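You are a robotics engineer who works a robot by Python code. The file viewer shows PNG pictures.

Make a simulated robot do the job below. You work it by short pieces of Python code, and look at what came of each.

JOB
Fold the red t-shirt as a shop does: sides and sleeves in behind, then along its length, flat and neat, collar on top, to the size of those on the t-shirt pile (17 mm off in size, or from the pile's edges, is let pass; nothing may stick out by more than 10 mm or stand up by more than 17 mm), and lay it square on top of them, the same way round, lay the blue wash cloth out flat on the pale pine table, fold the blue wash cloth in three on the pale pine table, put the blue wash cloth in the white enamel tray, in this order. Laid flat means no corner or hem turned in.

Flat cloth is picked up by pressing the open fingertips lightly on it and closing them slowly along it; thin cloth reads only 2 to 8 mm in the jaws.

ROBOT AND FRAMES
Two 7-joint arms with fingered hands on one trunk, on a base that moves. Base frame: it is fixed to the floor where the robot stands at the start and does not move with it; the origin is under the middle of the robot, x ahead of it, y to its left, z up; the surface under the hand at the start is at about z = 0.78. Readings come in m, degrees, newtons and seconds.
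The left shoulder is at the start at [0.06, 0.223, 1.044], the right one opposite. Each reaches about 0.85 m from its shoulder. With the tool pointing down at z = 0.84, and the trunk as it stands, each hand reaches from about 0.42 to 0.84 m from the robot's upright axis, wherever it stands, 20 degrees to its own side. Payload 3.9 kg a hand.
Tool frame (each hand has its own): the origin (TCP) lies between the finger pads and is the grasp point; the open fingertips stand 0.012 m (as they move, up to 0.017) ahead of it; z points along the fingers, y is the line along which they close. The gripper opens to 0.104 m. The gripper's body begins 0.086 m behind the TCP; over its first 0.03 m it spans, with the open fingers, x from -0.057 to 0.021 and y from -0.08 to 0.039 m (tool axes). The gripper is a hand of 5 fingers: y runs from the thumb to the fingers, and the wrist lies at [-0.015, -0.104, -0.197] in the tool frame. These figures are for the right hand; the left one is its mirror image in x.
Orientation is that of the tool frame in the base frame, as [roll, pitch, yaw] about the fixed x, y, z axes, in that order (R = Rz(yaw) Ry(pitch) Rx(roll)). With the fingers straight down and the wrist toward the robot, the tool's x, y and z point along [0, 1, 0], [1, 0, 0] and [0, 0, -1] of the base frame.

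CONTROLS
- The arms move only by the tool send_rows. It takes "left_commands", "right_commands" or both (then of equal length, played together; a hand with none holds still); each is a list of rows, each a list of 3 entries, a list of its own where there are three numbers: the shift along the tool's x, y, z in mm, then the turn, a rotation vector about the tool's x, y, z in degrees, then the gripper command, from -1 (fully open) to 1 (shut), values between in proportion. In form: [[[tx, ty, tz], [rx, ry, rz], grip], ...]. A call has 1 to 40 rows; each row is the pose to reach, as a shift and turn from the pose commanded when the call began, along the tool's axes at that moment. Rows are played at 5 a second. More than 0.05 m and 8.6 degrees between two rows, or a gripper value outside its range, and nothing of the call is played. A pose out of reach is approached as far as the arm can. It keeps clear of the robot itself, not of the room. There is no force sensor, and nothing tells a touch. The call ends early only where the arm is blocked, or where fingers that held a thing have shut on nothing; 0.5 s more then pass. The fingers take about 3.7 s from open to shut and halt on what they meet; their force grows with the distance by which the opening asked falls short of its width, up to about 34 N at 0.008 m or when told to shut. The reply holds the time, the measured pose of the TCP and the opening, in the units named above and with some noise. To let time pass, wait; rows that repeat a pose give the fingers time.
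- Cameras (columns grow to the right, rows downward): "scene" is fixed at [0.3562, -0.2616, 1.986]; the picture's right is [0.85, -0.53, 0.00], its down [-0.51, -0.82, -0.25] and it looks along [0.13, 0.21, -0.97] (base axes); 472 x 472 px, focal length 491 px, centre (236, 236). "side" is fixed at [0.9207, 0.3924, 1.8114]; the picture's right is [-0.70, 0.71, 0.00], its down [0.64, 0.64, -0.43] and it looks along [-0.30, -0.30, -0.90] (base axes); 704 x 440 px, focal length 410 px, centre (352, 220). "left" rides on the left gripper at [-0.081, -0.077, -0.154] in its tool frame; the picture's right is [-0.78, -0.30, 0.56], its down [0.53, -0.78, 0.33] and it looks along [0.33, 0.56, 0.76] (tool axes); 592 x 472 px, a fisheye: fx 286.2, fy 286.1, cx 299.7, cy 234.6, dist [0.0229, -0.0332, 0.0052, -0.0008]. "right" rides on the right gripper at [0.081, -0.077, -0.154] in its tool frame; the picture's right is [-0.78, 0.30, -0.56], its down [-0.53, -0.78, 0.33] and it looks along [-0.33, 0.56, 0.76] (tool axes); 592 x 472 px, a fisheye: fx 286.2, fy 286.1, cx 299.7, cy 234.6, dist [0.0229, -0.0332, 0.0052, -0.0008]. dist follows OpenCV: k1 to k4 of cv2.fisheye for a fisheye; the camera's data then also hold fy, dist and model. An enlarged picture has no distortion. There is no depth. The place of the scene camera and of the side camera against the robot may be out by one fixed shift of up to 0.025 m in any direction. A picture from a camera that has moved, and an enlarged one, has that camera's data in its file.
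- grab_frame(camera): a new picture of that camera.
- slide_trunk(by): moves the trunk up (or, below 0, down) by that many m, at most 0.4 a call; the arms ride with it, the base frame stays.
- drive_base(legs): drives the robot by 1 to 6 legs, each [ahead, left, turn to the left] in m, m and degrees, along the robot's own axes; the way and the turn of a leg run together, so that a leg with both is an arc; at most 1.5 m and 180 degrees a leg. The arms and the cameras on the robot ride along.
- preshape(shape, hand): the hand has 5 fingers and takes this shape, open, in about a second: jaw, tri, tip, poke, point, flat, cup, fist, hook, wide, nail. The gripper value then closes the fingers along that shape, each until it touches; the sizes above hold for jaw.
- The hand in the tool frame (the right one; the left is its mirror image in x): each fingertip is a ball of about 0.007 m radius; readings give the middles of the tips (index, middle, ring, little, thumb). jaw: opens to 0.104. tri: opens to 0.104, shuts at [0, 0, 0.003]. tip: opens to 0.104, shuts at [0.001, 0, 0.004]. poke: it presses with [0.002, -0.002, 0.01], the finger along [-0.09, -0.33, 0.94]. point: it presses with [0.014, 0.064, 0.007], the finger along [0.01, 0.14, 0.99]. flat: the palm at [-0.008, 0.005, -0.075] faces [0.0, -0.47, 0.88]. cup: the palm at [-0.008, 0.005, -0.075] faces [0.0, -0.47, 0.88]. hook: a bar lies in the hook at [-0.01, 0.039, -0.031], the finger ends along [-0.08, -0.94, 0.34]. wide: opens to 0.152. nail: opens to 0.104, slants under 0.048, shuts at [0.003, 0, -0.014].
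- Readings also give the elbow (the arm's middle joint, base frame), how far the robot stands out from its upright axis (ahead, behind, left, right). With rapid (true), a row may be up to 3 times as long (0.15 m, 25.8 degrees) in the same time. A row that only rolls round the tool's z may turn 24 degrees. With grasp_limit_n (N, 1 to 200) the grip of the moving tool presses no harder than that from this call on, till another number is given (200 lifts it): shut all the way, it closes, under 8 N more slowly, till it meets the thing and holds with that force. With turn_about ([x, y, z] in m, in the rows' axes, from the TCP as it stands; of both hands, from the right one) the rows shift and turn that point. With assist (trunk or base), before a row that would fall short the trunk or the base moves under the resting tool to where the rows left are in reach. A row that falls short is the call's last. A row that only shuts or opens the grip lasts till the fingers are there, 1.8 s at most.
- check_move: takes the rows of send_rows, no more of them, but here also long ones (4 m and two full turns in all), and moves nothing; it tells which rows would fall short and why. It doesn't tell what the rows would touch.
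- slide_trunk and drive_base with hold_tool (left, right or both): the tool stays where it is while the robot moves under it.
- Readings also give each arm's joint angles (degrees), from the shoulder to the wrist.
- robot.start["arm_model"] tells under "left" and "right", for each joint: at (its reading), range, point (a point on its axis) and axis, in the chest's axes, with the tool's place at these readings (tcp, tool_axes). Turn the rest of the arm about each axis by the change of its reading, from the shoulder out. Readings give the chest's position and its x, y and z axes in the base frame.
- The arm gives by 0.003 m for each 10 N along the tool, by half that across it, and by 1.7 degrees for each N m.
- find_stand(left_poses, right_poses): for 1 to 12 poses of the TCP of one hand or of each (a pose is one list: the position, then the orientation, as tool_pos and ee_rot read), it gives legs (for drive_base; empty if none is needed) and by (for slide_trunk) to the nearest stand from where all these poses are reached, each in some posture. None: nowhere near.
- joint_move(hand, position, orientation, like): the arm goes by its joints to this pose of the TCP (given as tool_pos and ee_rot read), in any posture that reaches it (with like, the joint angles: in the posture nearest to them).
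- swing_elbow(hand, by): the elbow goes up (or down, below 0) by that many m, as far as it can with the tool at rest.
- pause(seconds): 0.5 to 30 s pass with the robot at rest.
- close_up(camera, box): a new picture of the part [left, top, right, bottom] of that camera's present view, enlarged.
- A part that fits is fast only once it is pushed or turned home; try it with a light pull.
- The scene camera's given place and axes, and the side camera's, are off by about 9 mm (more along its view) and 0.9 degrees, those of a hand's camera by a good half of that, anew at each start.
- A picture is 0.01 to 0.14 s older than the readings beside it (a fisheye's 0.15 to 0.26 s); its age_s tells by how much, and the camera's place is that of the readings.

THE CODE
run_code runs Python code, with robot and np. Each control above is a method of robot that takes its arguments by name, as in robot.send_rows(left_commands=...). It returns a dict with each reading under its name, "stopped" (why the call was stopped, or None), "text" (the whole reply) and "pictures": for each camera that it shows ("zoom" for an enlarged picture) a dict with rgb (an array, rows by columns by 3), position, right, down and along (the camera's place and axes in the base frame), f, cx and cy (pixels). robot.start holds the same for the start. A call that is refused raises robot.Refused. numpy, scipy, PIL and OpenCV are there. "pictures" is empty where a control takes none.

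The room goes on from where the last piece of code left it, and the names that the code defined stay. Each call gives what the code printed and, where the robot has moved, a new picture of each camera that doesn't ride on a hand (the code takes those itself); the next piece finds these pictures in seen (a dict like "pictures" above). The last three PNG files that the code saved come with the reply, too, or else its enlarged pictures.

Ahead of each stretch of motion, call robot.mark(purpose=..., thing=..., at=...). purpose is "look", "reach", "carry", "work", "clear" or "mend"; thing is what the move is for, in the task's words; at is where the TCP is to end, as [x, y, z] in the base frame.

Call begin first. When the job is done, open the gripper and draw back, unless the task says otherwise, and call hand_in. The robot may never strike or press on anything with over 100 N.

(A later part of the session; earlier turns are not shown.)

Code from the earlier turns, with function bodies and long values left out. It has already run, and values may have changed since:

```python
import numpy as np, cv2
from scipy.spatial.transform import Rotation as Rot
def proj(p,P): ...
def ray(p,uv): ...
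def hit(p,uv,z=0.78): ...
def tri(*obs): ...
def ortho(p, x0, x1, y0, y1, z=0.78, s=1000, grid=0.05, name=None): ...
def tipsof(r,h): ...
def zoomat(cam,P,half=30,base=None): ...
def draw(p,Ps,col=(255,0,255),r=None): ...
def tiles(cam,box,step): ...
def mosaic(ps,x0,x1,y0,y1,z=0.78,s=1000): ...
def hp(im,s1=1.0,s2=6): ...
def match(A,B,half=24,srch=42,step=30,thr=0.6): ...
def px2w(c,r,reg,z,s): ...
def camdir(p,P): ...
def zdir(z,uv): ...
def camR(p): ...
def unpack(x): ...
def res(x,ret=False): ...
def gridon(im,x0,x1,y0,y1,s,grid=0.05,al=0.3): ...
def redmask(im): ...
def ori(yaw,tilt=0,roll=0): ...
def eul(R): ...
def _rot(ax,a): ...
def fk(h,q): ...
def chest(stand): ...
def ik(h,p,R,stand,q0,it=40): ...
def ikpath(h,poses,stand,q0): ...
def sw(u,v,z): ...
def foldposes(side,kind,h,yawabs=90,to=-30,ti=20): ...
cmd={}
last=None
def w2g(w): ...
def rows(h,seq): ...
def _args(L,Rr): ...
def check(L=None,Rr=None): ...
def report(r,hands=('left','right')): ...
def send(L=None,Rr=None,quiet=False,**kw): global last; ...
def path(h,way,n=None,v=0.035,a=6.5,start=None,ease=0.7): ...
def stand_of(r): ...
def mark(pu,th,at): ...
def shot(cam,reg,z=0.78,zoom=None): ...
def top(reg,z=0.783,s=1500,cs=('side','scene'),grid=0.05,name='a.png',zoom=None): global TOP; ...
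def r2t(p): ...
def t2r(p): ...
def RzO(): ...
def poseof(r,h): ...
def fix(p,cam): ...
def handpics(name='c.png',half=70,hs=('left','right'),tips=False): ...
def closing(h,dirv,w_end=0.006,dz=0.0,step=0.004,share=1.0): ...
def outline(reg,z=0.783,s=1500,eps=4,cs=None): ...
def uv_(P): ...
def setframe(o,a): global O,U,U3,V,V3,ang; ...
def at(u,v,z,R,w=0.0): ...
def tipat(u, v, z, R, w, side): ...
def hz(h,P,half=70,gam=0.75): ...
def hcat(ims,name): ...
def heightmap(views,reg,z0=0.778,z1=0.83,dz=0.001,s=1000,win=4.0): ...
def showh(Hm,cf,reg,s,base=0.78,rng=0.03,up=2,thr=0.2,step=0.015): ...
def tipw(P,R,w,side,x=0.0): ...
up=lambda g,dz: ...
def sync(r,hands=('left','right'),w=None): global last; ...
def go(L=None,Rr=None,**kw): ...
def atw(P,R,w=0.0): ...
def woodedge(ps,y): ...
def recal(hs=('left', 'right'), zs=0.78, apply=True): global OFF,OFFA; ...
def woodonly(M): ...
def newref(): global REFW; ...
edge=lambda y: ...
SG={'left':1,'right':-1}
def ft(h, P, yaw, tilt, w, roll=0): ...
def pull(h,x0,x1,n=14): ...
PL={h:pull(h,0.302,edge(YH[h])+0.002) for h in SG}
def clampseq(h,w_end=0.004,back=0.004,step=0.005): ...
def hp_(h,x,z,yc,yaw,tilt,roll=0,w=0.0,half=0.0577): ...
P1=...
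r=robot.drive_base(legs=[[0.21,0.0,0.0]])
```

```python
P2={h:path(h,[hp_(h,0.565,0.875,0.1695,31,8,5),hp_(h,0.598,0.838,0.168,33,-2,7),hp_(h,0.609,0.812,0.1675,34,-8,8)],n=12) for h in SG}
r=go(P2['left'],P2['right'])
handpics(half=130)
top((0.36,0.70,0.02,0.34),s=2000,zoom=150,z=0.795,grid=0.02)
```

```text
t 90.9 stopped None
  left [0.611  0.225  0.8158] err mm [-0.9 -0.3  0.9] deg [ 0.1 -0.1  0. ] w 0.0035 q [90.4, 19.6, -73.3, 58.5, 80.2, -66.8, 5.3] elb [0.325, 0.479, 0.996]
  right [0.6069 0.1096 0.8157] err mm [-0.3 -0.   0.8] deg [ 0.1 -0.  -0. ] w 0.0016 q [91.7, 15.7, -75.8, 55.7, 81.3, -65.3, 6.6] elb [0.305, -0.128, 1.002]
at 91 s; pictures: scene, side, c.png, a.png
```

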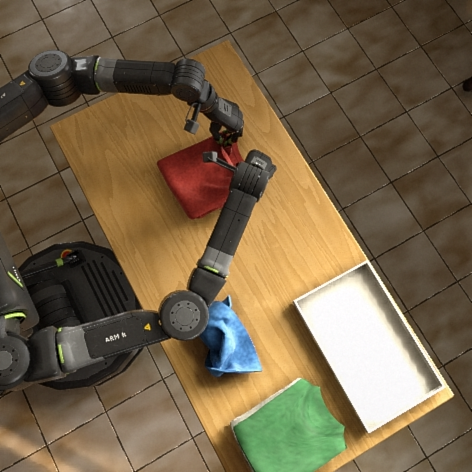

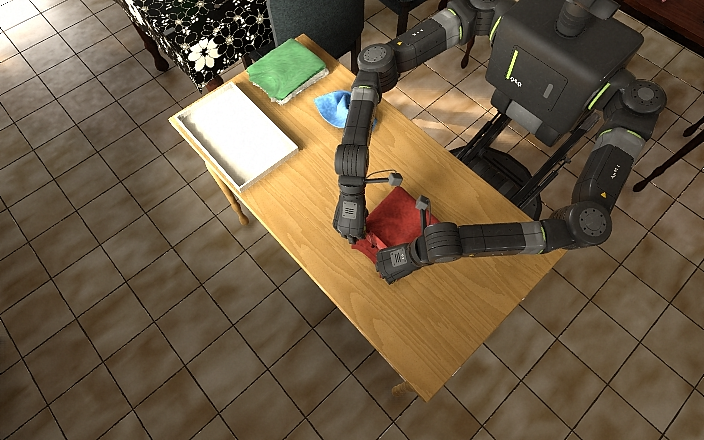

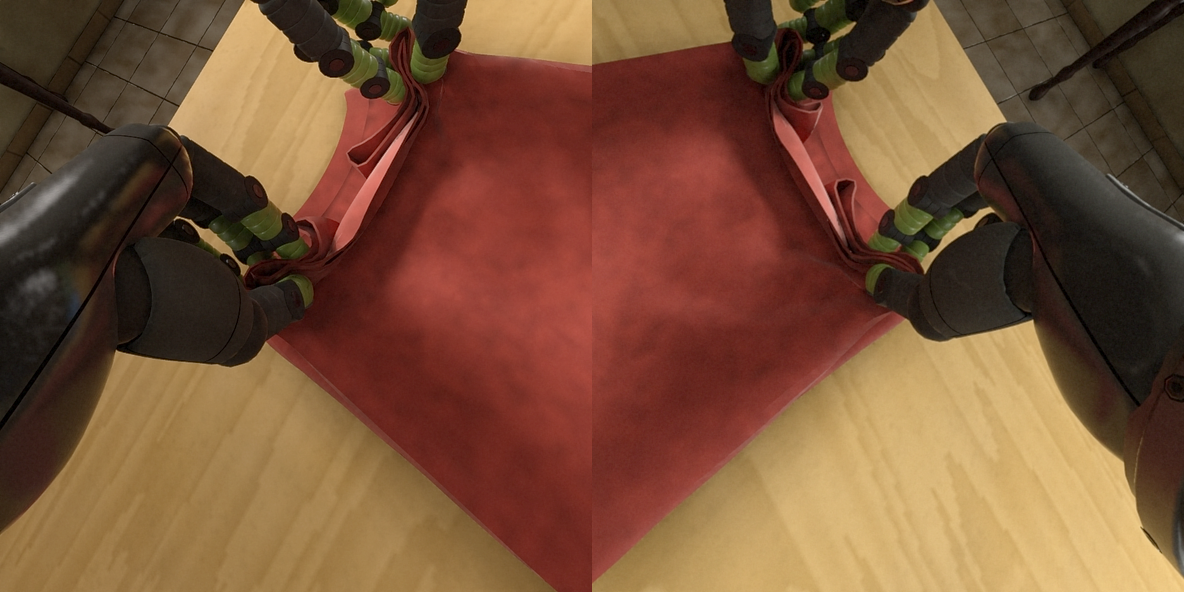

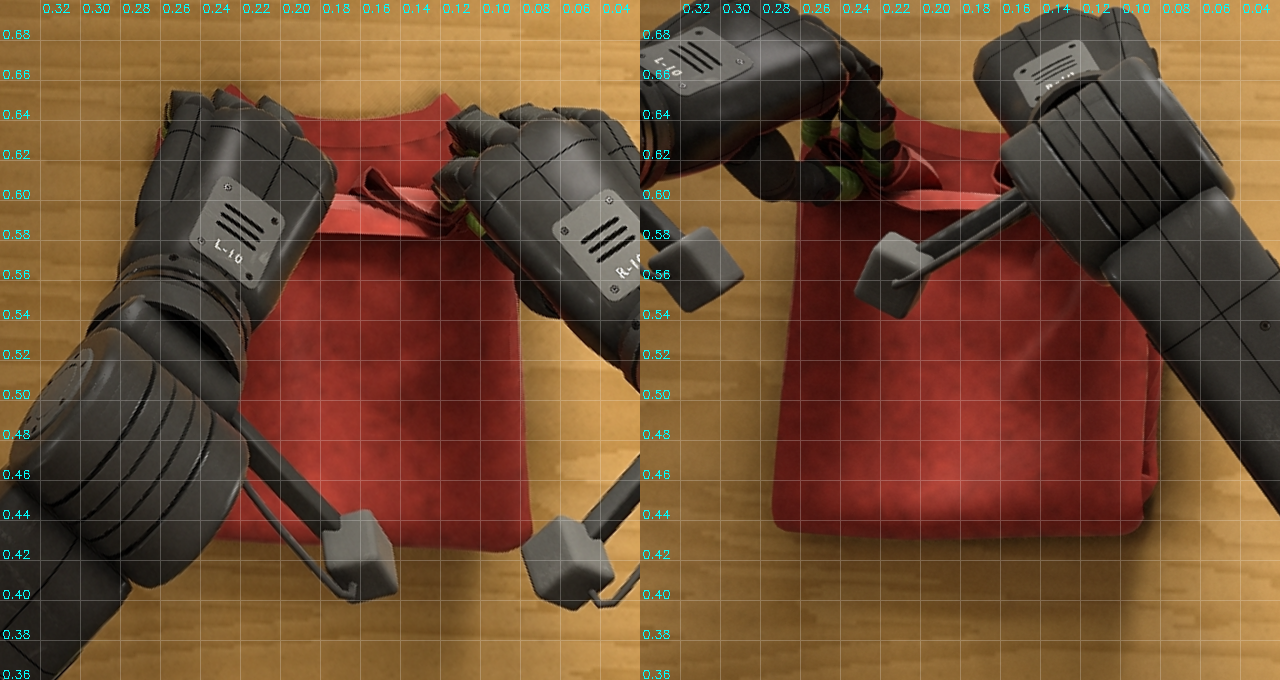

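```python
P3={}
for h in SG:
    p,R,_=cmd[h];th=p+R@[0,-0.009,0.0035]
    a=path(h,[tipw(th+[0.004,0,0.0],R,0.022,-1)],n=5)
    R2=ori(-2.3-SG[h]*34,-2,-SG[h]*8)
    a+=path(h,[tipw(th+[0.022,0,0.003],R2,0.03,-1),tipw(th+[0.034,0,0.016],R2,0.034,-1),tipw(th+[0.02,SG[h]*0.02,0.07],R2,0.045,-1)],n=10,start=a[-1])
    P3[h]=a
mark('clear','red t-shirt',P3['left'][-1][0])
r=go(P3['left'],P3['right'])
hcat([hz('left',[0.58,0.16,0.8],120)['rgb'],hz('right',[0.58,0.18,0.8],120)['rgb']],'c.png')
top((0.36,0.70,0.02,0.34),s=2000,zoom=150,z=0.8,grid=0.02)
```

```text
t 94.3 stopped None
  left [0.6476 0.2341 0.8866] err mm [-0.6  0.8  1.4] deg [-0.1  0.  -0. ] w 0.0445 q [96.0, 17.9, -69.6, 50.5, 83.6, -67.3, -1.7] elb [0.33, 0.47, 1.028]
  right [0.6448 0.1008 0.8857] err mm [0.4 0.5 0.5] deg [-0.1  0.2 -0. ] w 0.0449 q [97.4, 13.0, -72.0, 46.2, 84.6, -65.9, -1.0] elb [0.311, -0.114, 1.035]
at 94 s; pictures: scene, side, c.png, a.png
```

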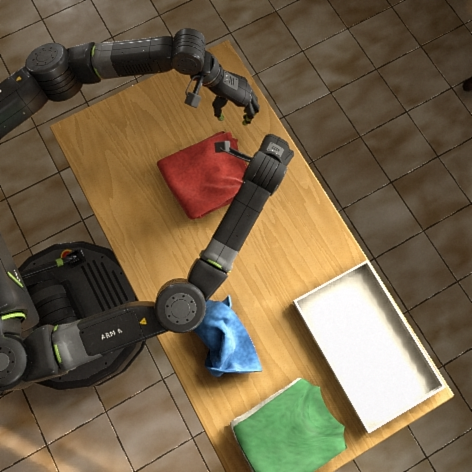

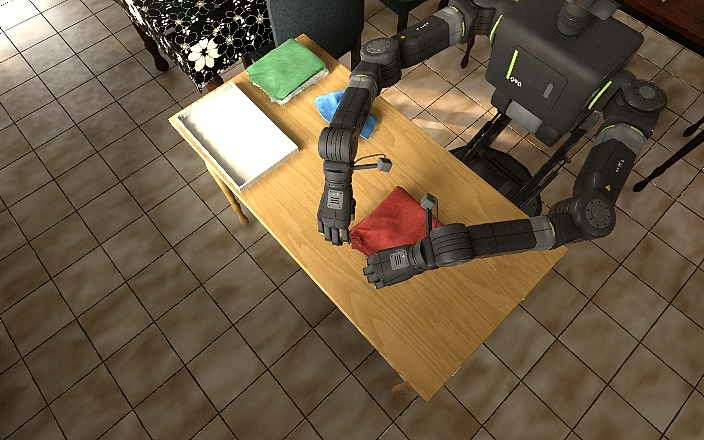

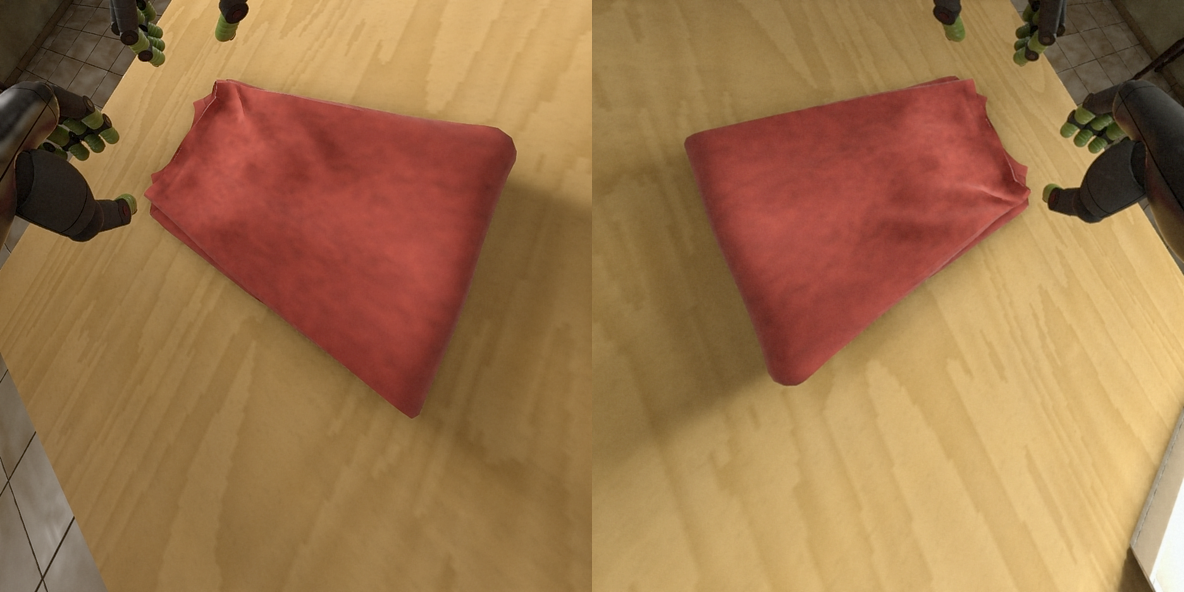

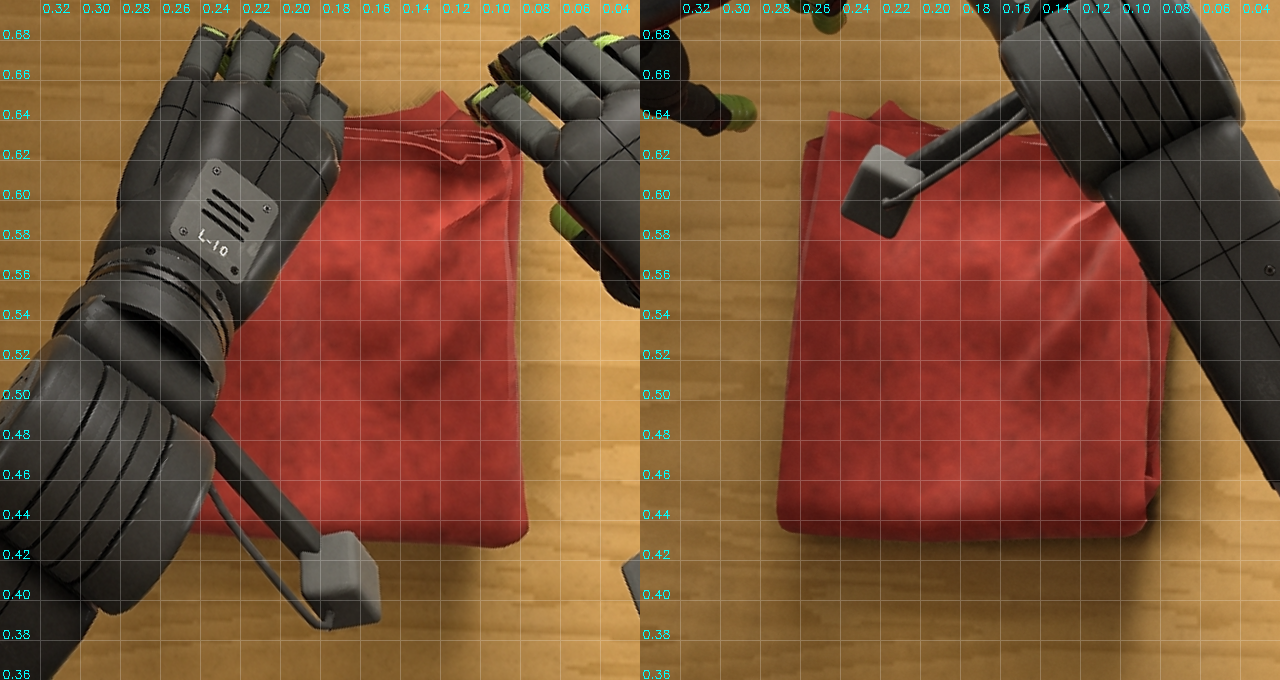

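```python
def hviews(h,P,half=130,step=130):
    b=robot.grab_frame(camera=h)['pictures'][h];u,v=proj(b,t2r(P))
    return [fix(p,h) for p in tiles(h,[max(0,u-half),max(0,v-half),min(592,u+half),min(472,v+half)],step)]
reg=(0.41,0.67,0.06,0.29)
vs=[shot('side',reg,0.8,100),shot('scene',reg,0.8,100),hviews('left',[0.54,0.175,0.8]),hviews('right',[0.54,0.175,0.8])]
Hm,cf=heightmap(vs,reg,z1=0.835)
hcat([showh(Hm,cf,reg,1000,rng=0.05,up=3),gridon(mosaic(vs[2],*reg,z=0.805,s=3000),*reg,3000,0.02,0.15)],'a.png')
stand=tuple(r['robot x, y, heading']);print(stand)
for h in SG:
    for y0,y1 in[(-60,120),(-45,135),(-30,150),(-75,105),(-90,90)]:
      for (xa,xb) in[(0.54,0.54),(0.54,0.42),(0.54,0.36)]:
        q=np.array(last[h+'_joint angles'])
        pre=[(np.array([0.6,0.17,0.86]),ori(-SG[h]*a)) for a in np.linspace(34,y0,5)]
        ps_=[(np.array([xa+(xb-xa)*t,0.175,0.80]),ori(-SG[h]*(y0+(y1-y0)*t))) for t in np.linspace(0,1,10)]
        o=ikpath(h,pre+ps_,stand,q)[5:]
        if h=='right':print(h,y0,y1,xb,[round(a[0]*1000) for a in o],[round(a[1]) for a in o],round(min(a[2][2] for a in o),2))
```

```text
(-0.0587, 0.1783, -2.6)
right -60 120 0.54 [0, 0, 0, 0, 0, 0, 0, 0, 0, 0] [8, 17, 29, 36, 41, 43, 43, 39, 31, 16] 1.0
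right -60 120 0.42 [0, 0, 0, 0, 0, 0, 0, 0, 0, 0] [8, 16, 26, 37, 44, 44, 47, 50, 47, 42] 1.0
right -60 120 0.36 [0, 0, 0, 0, 0, 0, 0, 0, 0, 0] [8, 15, 24, 35, 38, 36, 37, 40, 45, 48] 1.01
right -45 135 0.54 [0, 0, 0, 0, 0, 0, 0, 0, 0, 18] [14, 24, 35, 40, 43, 43, 40, 33, 22, 1] 1.0
right -45 135 0.42 [0, 0, 0, 0, 0, 0, 0, 0, 0, 0] [14, 23, 34, 42, 46, 48, 49, 47, 42, 30] 1.0
right -45 135 0.36 [0, 0, 0, 0, 0, 0, 0, 0, 0, 0] [14, 22, 32, 43, 40, 40, 43, 47, 48, 38] 1.0
right -30 150 0.54 [0, 0, 0, 0, 0, 0, 0, 0, 12, 32] [21, 33, 39, 42, 43, 41, 35, 25, 1, 1] 0.99
right -30 150 0.42 [0, 0, 0, 0, 0, 0, 0, 0, 0, 0] [21, 31, 41, 46, 48, 49, 46, 42, 31, 20] 0.99
right -30 150 0.36 [0, 0, 0, 0, 0, 0, 0, 0, 0, 0] [21, 30, 41, 44, 43, 46, 50, 47, 38, 27] 1.0
right -75 105 0.54 [0, 0, 0, 0, 0, 0, 0, 0, 0, 0] [5, 12, 22, 31, 37, 41, 43, 42, 37, 28] 1.0
right -75 105 0.42 [0, 0, 0, 0, 0, 0, 0, 0, 0, 0] [5, 11, 19, 29, 40, 42, 42, 45, 50, 47] 1.02
right -75 105 0.36 [0, 0, 0, 0, 0, 0, 0, 0, 0, 0] [5, 10, 18, 28, 39, 34, 33, 35, 38, 42] 1.02
right -90 90 0.54 [117, 201, 876, 865, 842, 908, 896, 938, 581, 775] [1, 1, 1, 1, 1, 1, 1, 1, 1, 1] 1.02
right -90 90 0.42 [117, 312, 797, 895, 857, 860, 778, 920, 731, 594] [1, 1, 1, 1, 1, 1, 1, 1, 1, 1] 1.02
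right -90 90 0.36 [117, 390, 779, 899, 870, 851, 760, 922, 753, 573] [1, 1, 1, 1, 1, 1, 1, 1, 1, 1] 1.02
at 94 s; pictures: a.png
```

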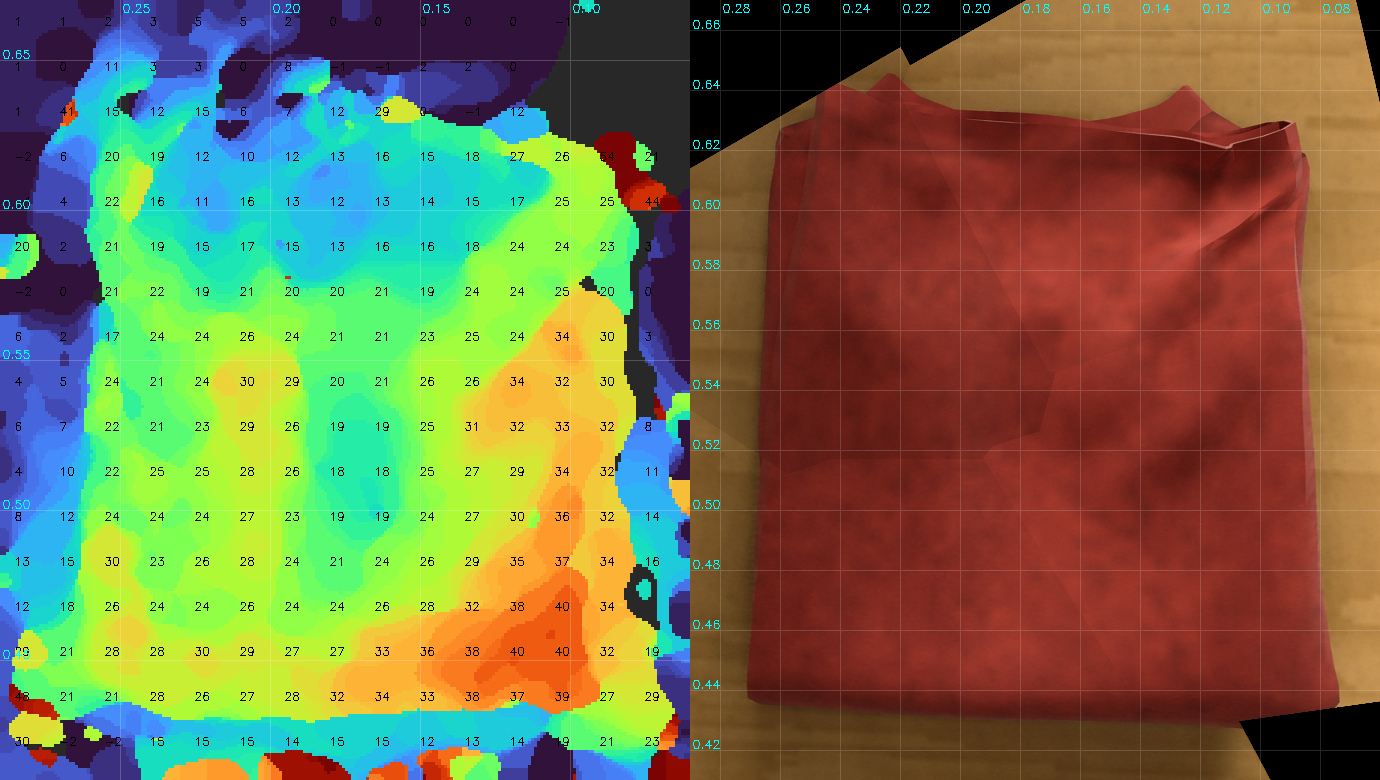

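```python
cS=np.array([0.545,0.176,0.799])
L=path('left',[(np.array([0.58,0.36,0.92]),ori(-38,-3,-4),0.05),(np.array([0.46,0.46,0.92]),ori(-40,-3,-4),0.05)],n=20)
Rr=path('right',[(np.array([0.59,0.13,0.885]),ori(-12),0.085),(cS+[0,0,0.05],ori(-56),0.104),(cS+[0,0,0.006],ori(-60),0.104)],n=21)+[(cS+[0,0,0.002],ori(-60),0.104),(cS,ori(-60),0.104)]
cE=np.array([0.362,0.176,0.799])
def spin(n=32):
    t=np.arange(1,n+1)/n;k=0.15;f=np.where(t<k,t*t/(2*k),np.where(t>1-k,1-k-(1-t)**2/(2*k),t-k/2))/(1-k)
    return [(cS+(cE-cS)*a,ori(-60+180.5*a),0.104) for a in f]
SP=spin()
check(L,Rr+SP[3::4])
mark('reach','red t-shirt',cS)
r=go(L,Rr)
print(tipsof(r,'right').round(4))
handpics(half=110,hs=('right',))
```

```text
every row is in reach
left fingertips at the last pose, as now bent (base frame): [[0.477, 0.436, 0.916], [0.489, 0.449, 0.915], [0.5, 0.462, 0.916], [0.512, 0.472, 0.928], [0.437, 0.48, 0.919]]
right fingertips at the last pose, as now bent (base frame): [[0.342, 0.198, 0.795], [0.357, 0.206, 0.795], [0.37, 0.215, 0.799], [0.383, 0.225, 0.811], [0.378, 0.149, 0.796]]
t 100.2 stopped None
  left [0.4589 0.4604 0.9212] err mm [-1.1  0.4  1.2] deg [-0.  -0.  -0.1] w 0.0488 q [90.1, 68.4, -62.9, 102.7, 95.8, -74.5, -2.5] elb [0.159, 0.693, 1.03]
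  right [0.5446 0.1767 0.8001] err mm [-0.4  0.7  1.1] deg [-0.2 -0.  -0.1] w 0.1002 q [94.8, -7.5, -90.4, 55.8, 53.0, -105.8, 117.1] elb [0.313, 0.004, 1.015]
[[0.5792 0.1297 0.7975]
 [0.5652 0.1201 0.796 ]
 [0.5506 0.1106 0.8019]
 [0.5362 0.1067 0.82  ]
 [0.5153 0.2288 0.7985]]
at 100 s; pictures: scene, side, c.png
```

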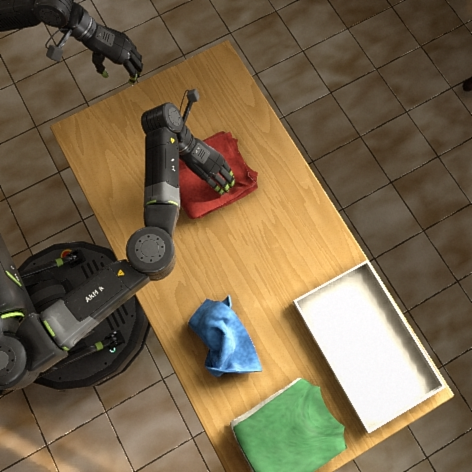

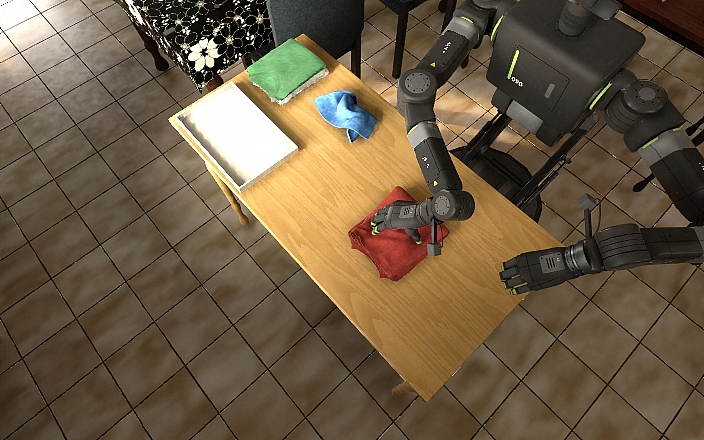

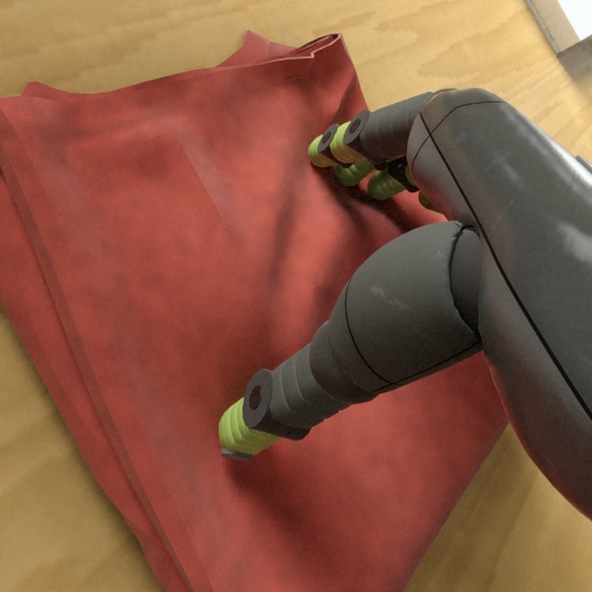

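```python
cS=np.array([0.545,0.176,0.7975]);cE=np.array([0.362,0.176,0.7975])
def spin(n=32):
    t=np.arange(1,n+1)/n;k=0.15;f=np.where(t<k,t*t/(2*k),np.where(t>1-k,1-k-(1-t)**2/(2*k),t-k/2))/(1-k)
    return [(cS+(cE-cS)*a,ori(-60+180.5*a,0.8),0.104) for a in f]
SP=spin()
mark('work','red t-shirt',cE)
r=go(None,[(cS,ori(-60,0.8),0.104)]+SP[:9])
print(tipsof(r,'right').round(4))
handpics(half=110,hs=('right',))
top((0.3,0.70,0.0,0.36),s=1700,zoom=150,z=0.8,grid=0.05)
```

```text
t 102.9 stopped None
  right [0.5003 0.1761 0.7989] err mm [-0.3  0.1  1.4] deg [-0.2 -0.3 -0.1] w 0.0913 q [97.2, 10.9, -95.1, 92.0, 49.0, -88.8, 97.5] elb [0.313, -0.101, 1.026]
[[0.5588 0.1651 0.7967]
 [0.5544 0.1495 0.7958]
 [0.5495 0.1324 0.8006]
 [0.5424 0.1198 0.8197]
 [0.4478 0.1927 0.7952]]
at 104 s; pictures: scene, side, c.png, a.png
```

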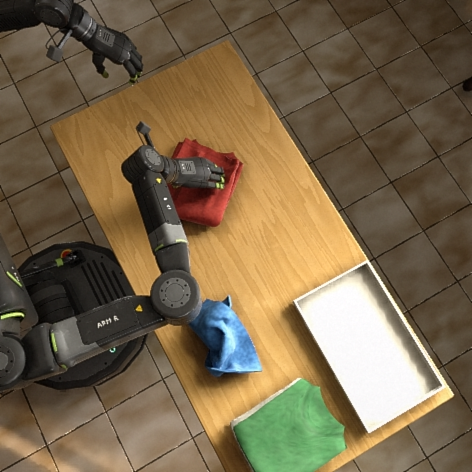

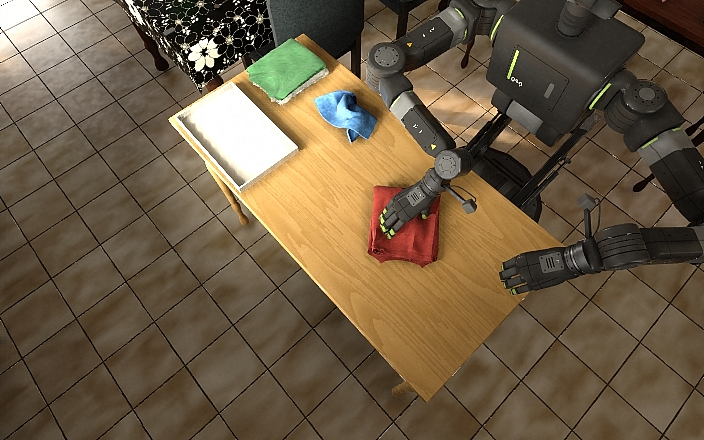

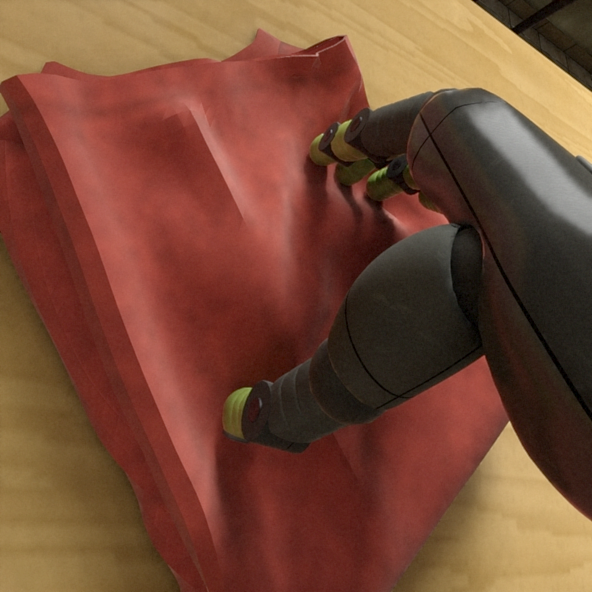

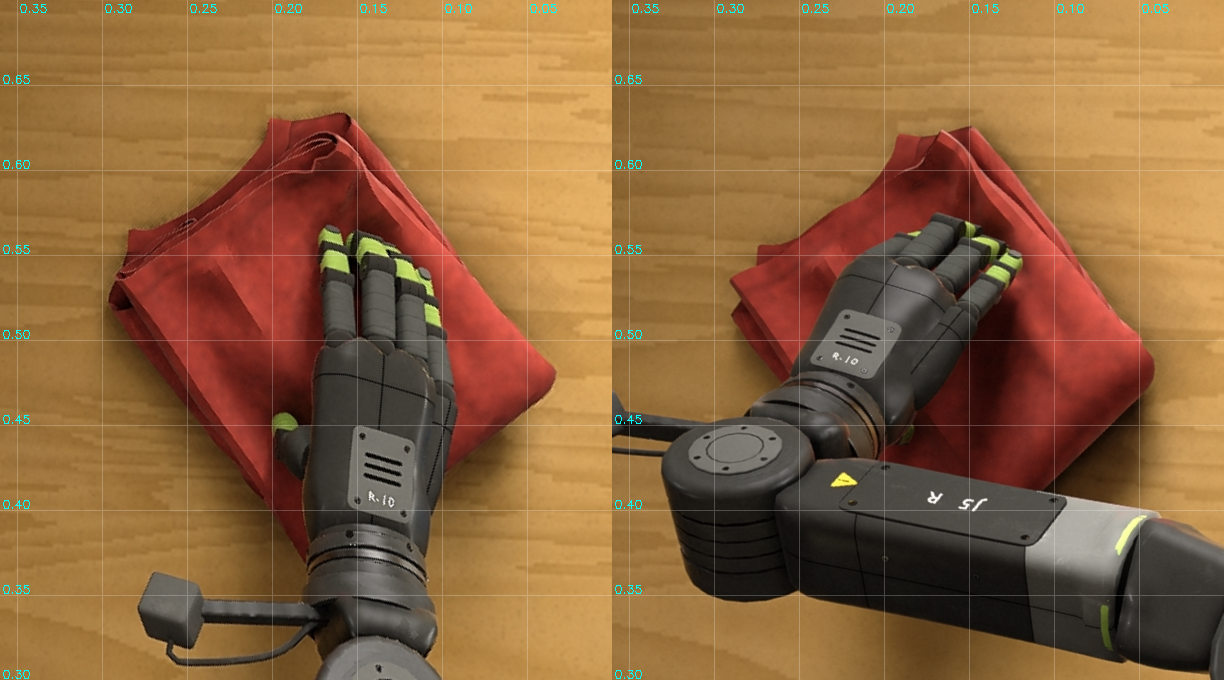

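```python
SP2=[(p+[0,0,0.0008],R@Rot.from_euler('x',0.0).as_matrix(),w) for p,R,w in SP[9:]]
r=go(None,SP2[:11],grasp_limit_n=200)
print(tipsof(r,'right').round(4))
handpics(half=110,hs=('right',))
top((0.25,0.65,0.0,0.36),s=1700,zoom=150,z=0.8,grid=0.05)
```

```text
t 109.0 stopped None
  right [0.4267 0.1767 0.7993] err mm [0.1 0.7 1. ] deg [-0.  -0.2  0.2] w 0.0909 q [99.8, 30.2, -98.3, 106.5, 72.6, -46.2, 23.7] elb [0.277, -0.205, 1.04]
[[0.4527 0.2292 0.7973]
 [0.4677 0.2209 0.796 ]
 [0.4821 0.2105 0.8007]
 [0.4927 0.201  0.8199]
 [0.3964 0.1325 0.7973]]
at 110 s; pictures: scene, side, c.png, a.png
```

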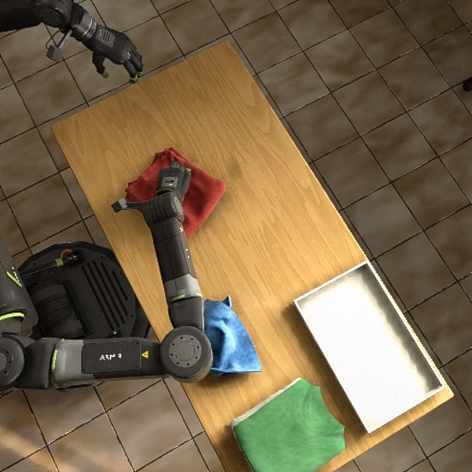

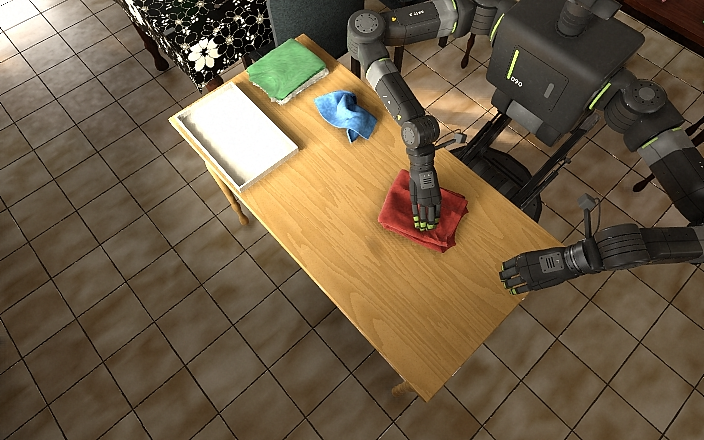

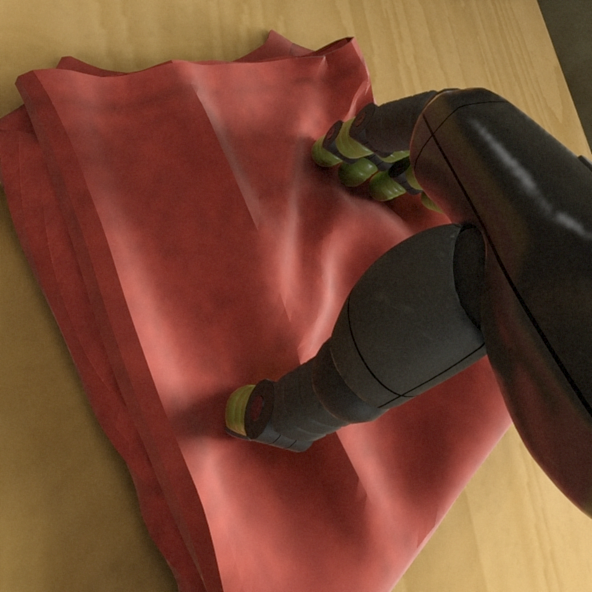

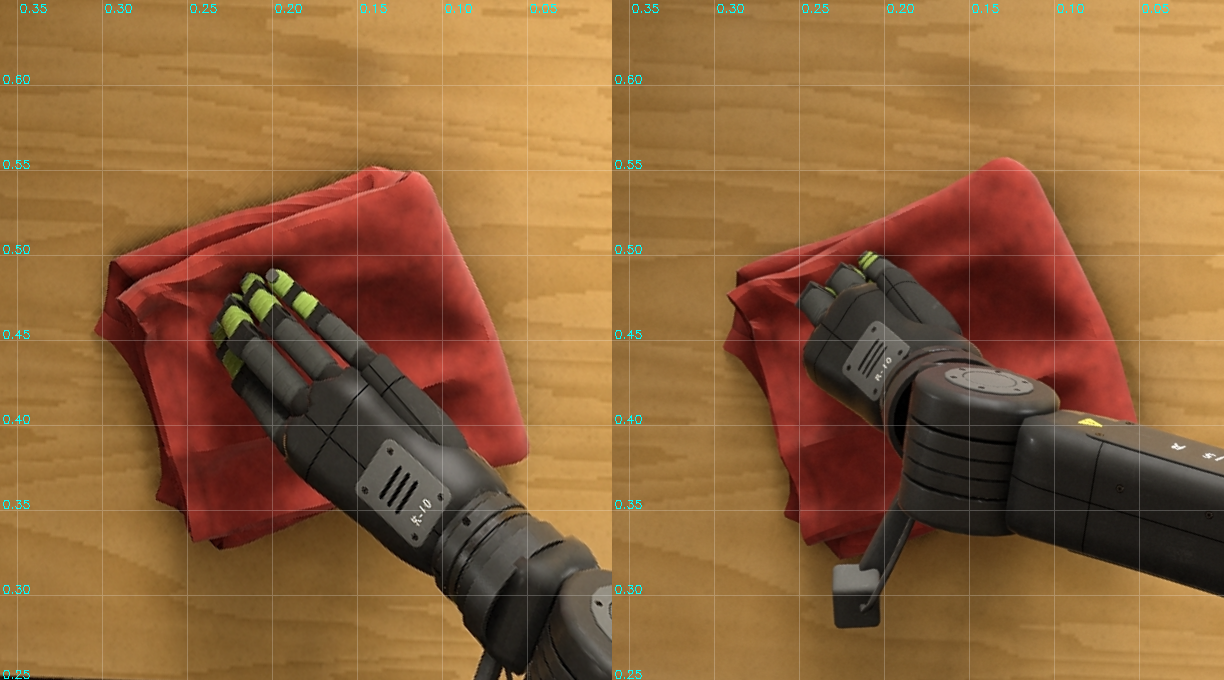

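```python
p0,R0_,_=cmd['right']
Rr=path('right',[(np.array([0.395,0.176,0.7986]),ori(90,0.8),0.104),(np.array([0.366,0.176,0.7986]),ori(123.5,0.8),0.104)],n=14)
pe=Rr[-1][0]
Rr+=[(pe+[0,0,0.0012],Rr[-1][1],0.104),(pe+[0,0,0.003],Rr[-1][1],0.104),(pe+[0,0,0.007],Rr[-1][1],0.104),(pe+[0,0,0.018],Rr[-1][1],0.104)]
Rr+=path('right',[(pe+[0.01,-0.01,0.05],ori(118),0.10),(np.array([0.47,0.02,0.90]),ori(60),0.07)],n=13,start=Rr[-1])
r=go(None,Rr)
reg=(0.23,0.50,0.05,0.30)
vs=[shot('side',reg,0.8,100),shot('scene',reg,0.8,100),hviews('left',[0.36,0.175,0.8]),hviews('right',[0.36,0.175,0.8])]
Hm,cf=heightmap(vs,reg,z1=0.835)
hcat([showh(Hm,cf,reg,1000,rng=0.05,up=2),gridon(mosaic(vs[0],*reg,z=0.795,s=2000),*reg,2000,0.02,0.15),gridon(mosaic(vs[1],*reg,z=0.795,s=2000),*reg,2000,0.02,0.15)],'a.png')
hcat([hz('left',[0.36,0.175,0.8],90)['rgb'],hz('right',[0.36,0.175,0.8],110)['rgb']],'c.png')
```

```text
t 119.1 stopped None
  right [0.47   0.0201 0.9001] err mm [-0.   0.1  0.1] deg [ 0.1 -0.3 -0. ] w 0.0698 q [107.7, 48.7, -90.6, 98.4, 104.4, -57.9, -14.9] elb [0.209, -0.287, 1.074]
at 119 s; pictures: scene, side, a.png, c.png
```

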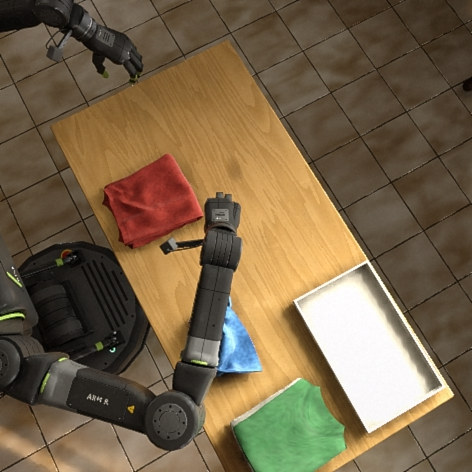

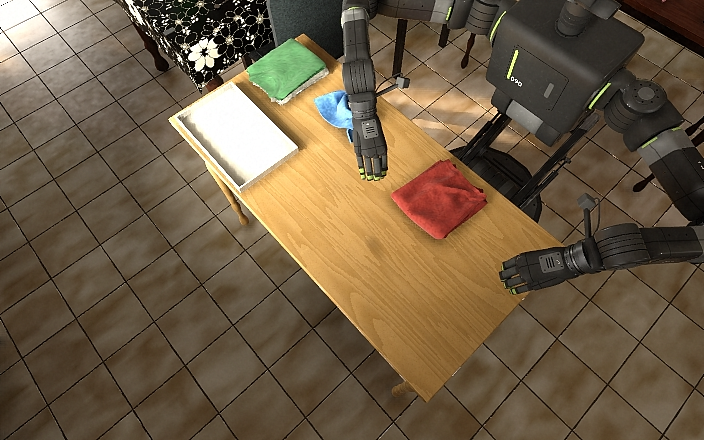

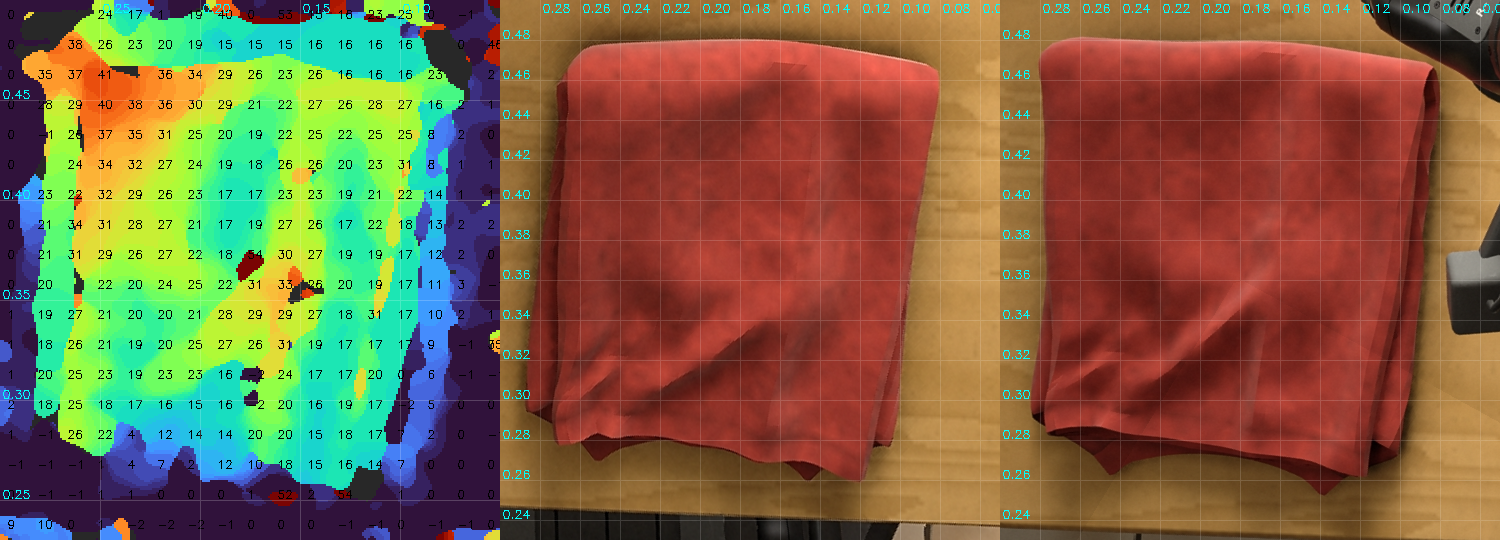

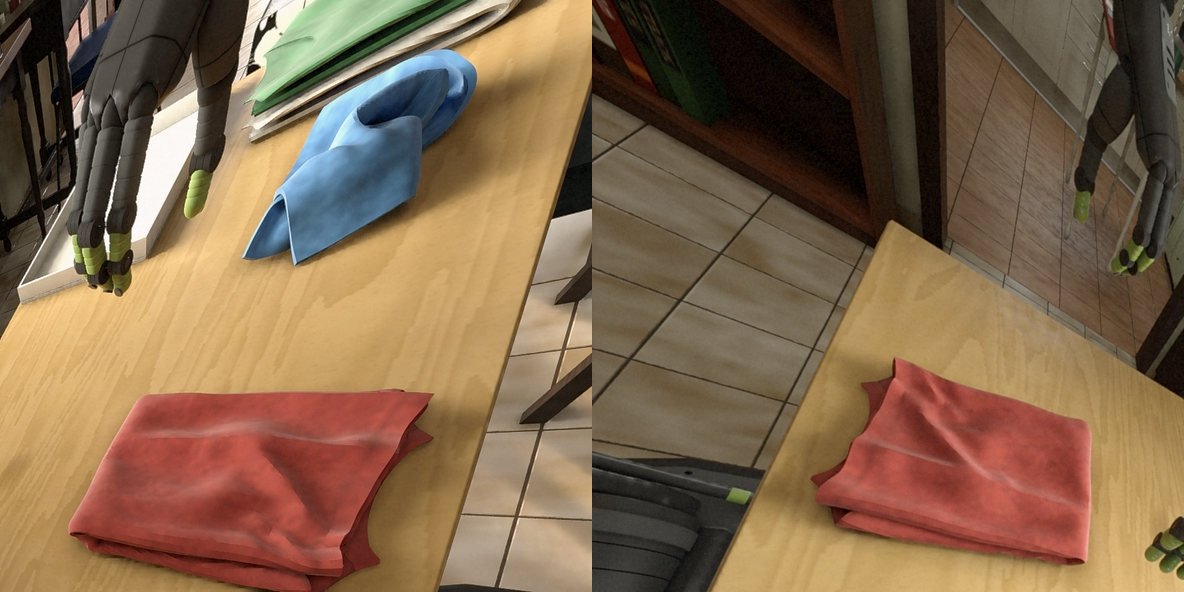

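```python
Rp=ori(-12,0,-6);pp=np.array([0.422,0.241,0.8005])
L=path('left',[(pp+[0,0.02,0.07],ori(-16,0,-6),0.058),(pp+[0,0,0.02],Rp,0.058)],n=11)
L+=[(pp+[0,0,dz],Rp,0.058) for dz in(0.011,0.004,0,0,0,0.005,0.018)]
L+=path('left',[(pp+[0.0,0.015,0.06],ori(-16,0,-5),0.056),(np.array([0.47,0.33,0.90]),ori(-38,-3,-4),0.05)],n=9,start=L[-1])
mark('work','red t-shirt',pp)
r=go(L,None)
def survey(reg,P,z=0.795,base=0.78,hs=('left','right'),z1=None,up=2,name='a.png'):
    global VS,HM
    VS=[shot('side',reg,z,100),shot('scene',reg,z,100)]+[hviews(h,P) for h in hs]
    Hm,cf=heightmap(VS,reg,z0=min(0.778,base-0.002),z1=z1 or base+0.055);HM=(Hm,cf)
    hcat([showh(Hm,cf,reg,1000,base=base,rng=0.05,up=up)]+[gridon(mosaic(VS[i],*reg,z=z,s=1000*up),*reg,1000*up,0.02,0.15) for i in(0,1)],name)
survey((0.23,0.50,0.05,0.30),[0.38,0.175,0.8])
hcat([hz('left',[0.38,0.175,0.8],110)['rgb'],hz('right',[0.36,0.175,0.8],100)['rgb']],'c.png')
```

```text
t 125.6 stopped None
  left [0.4683 0.3295 0.9007] err mm [-1.7 -0.5  0.7] deg [-0.2  0.  -0.1] w 0.0511 q [92.5, 53.0, -69.2, 107.7, 82.7, -71.7, 19.9] elb [0.232, 0.642, 1.023]
at 126 s; pictures: scene, side, a.png, c.png
```

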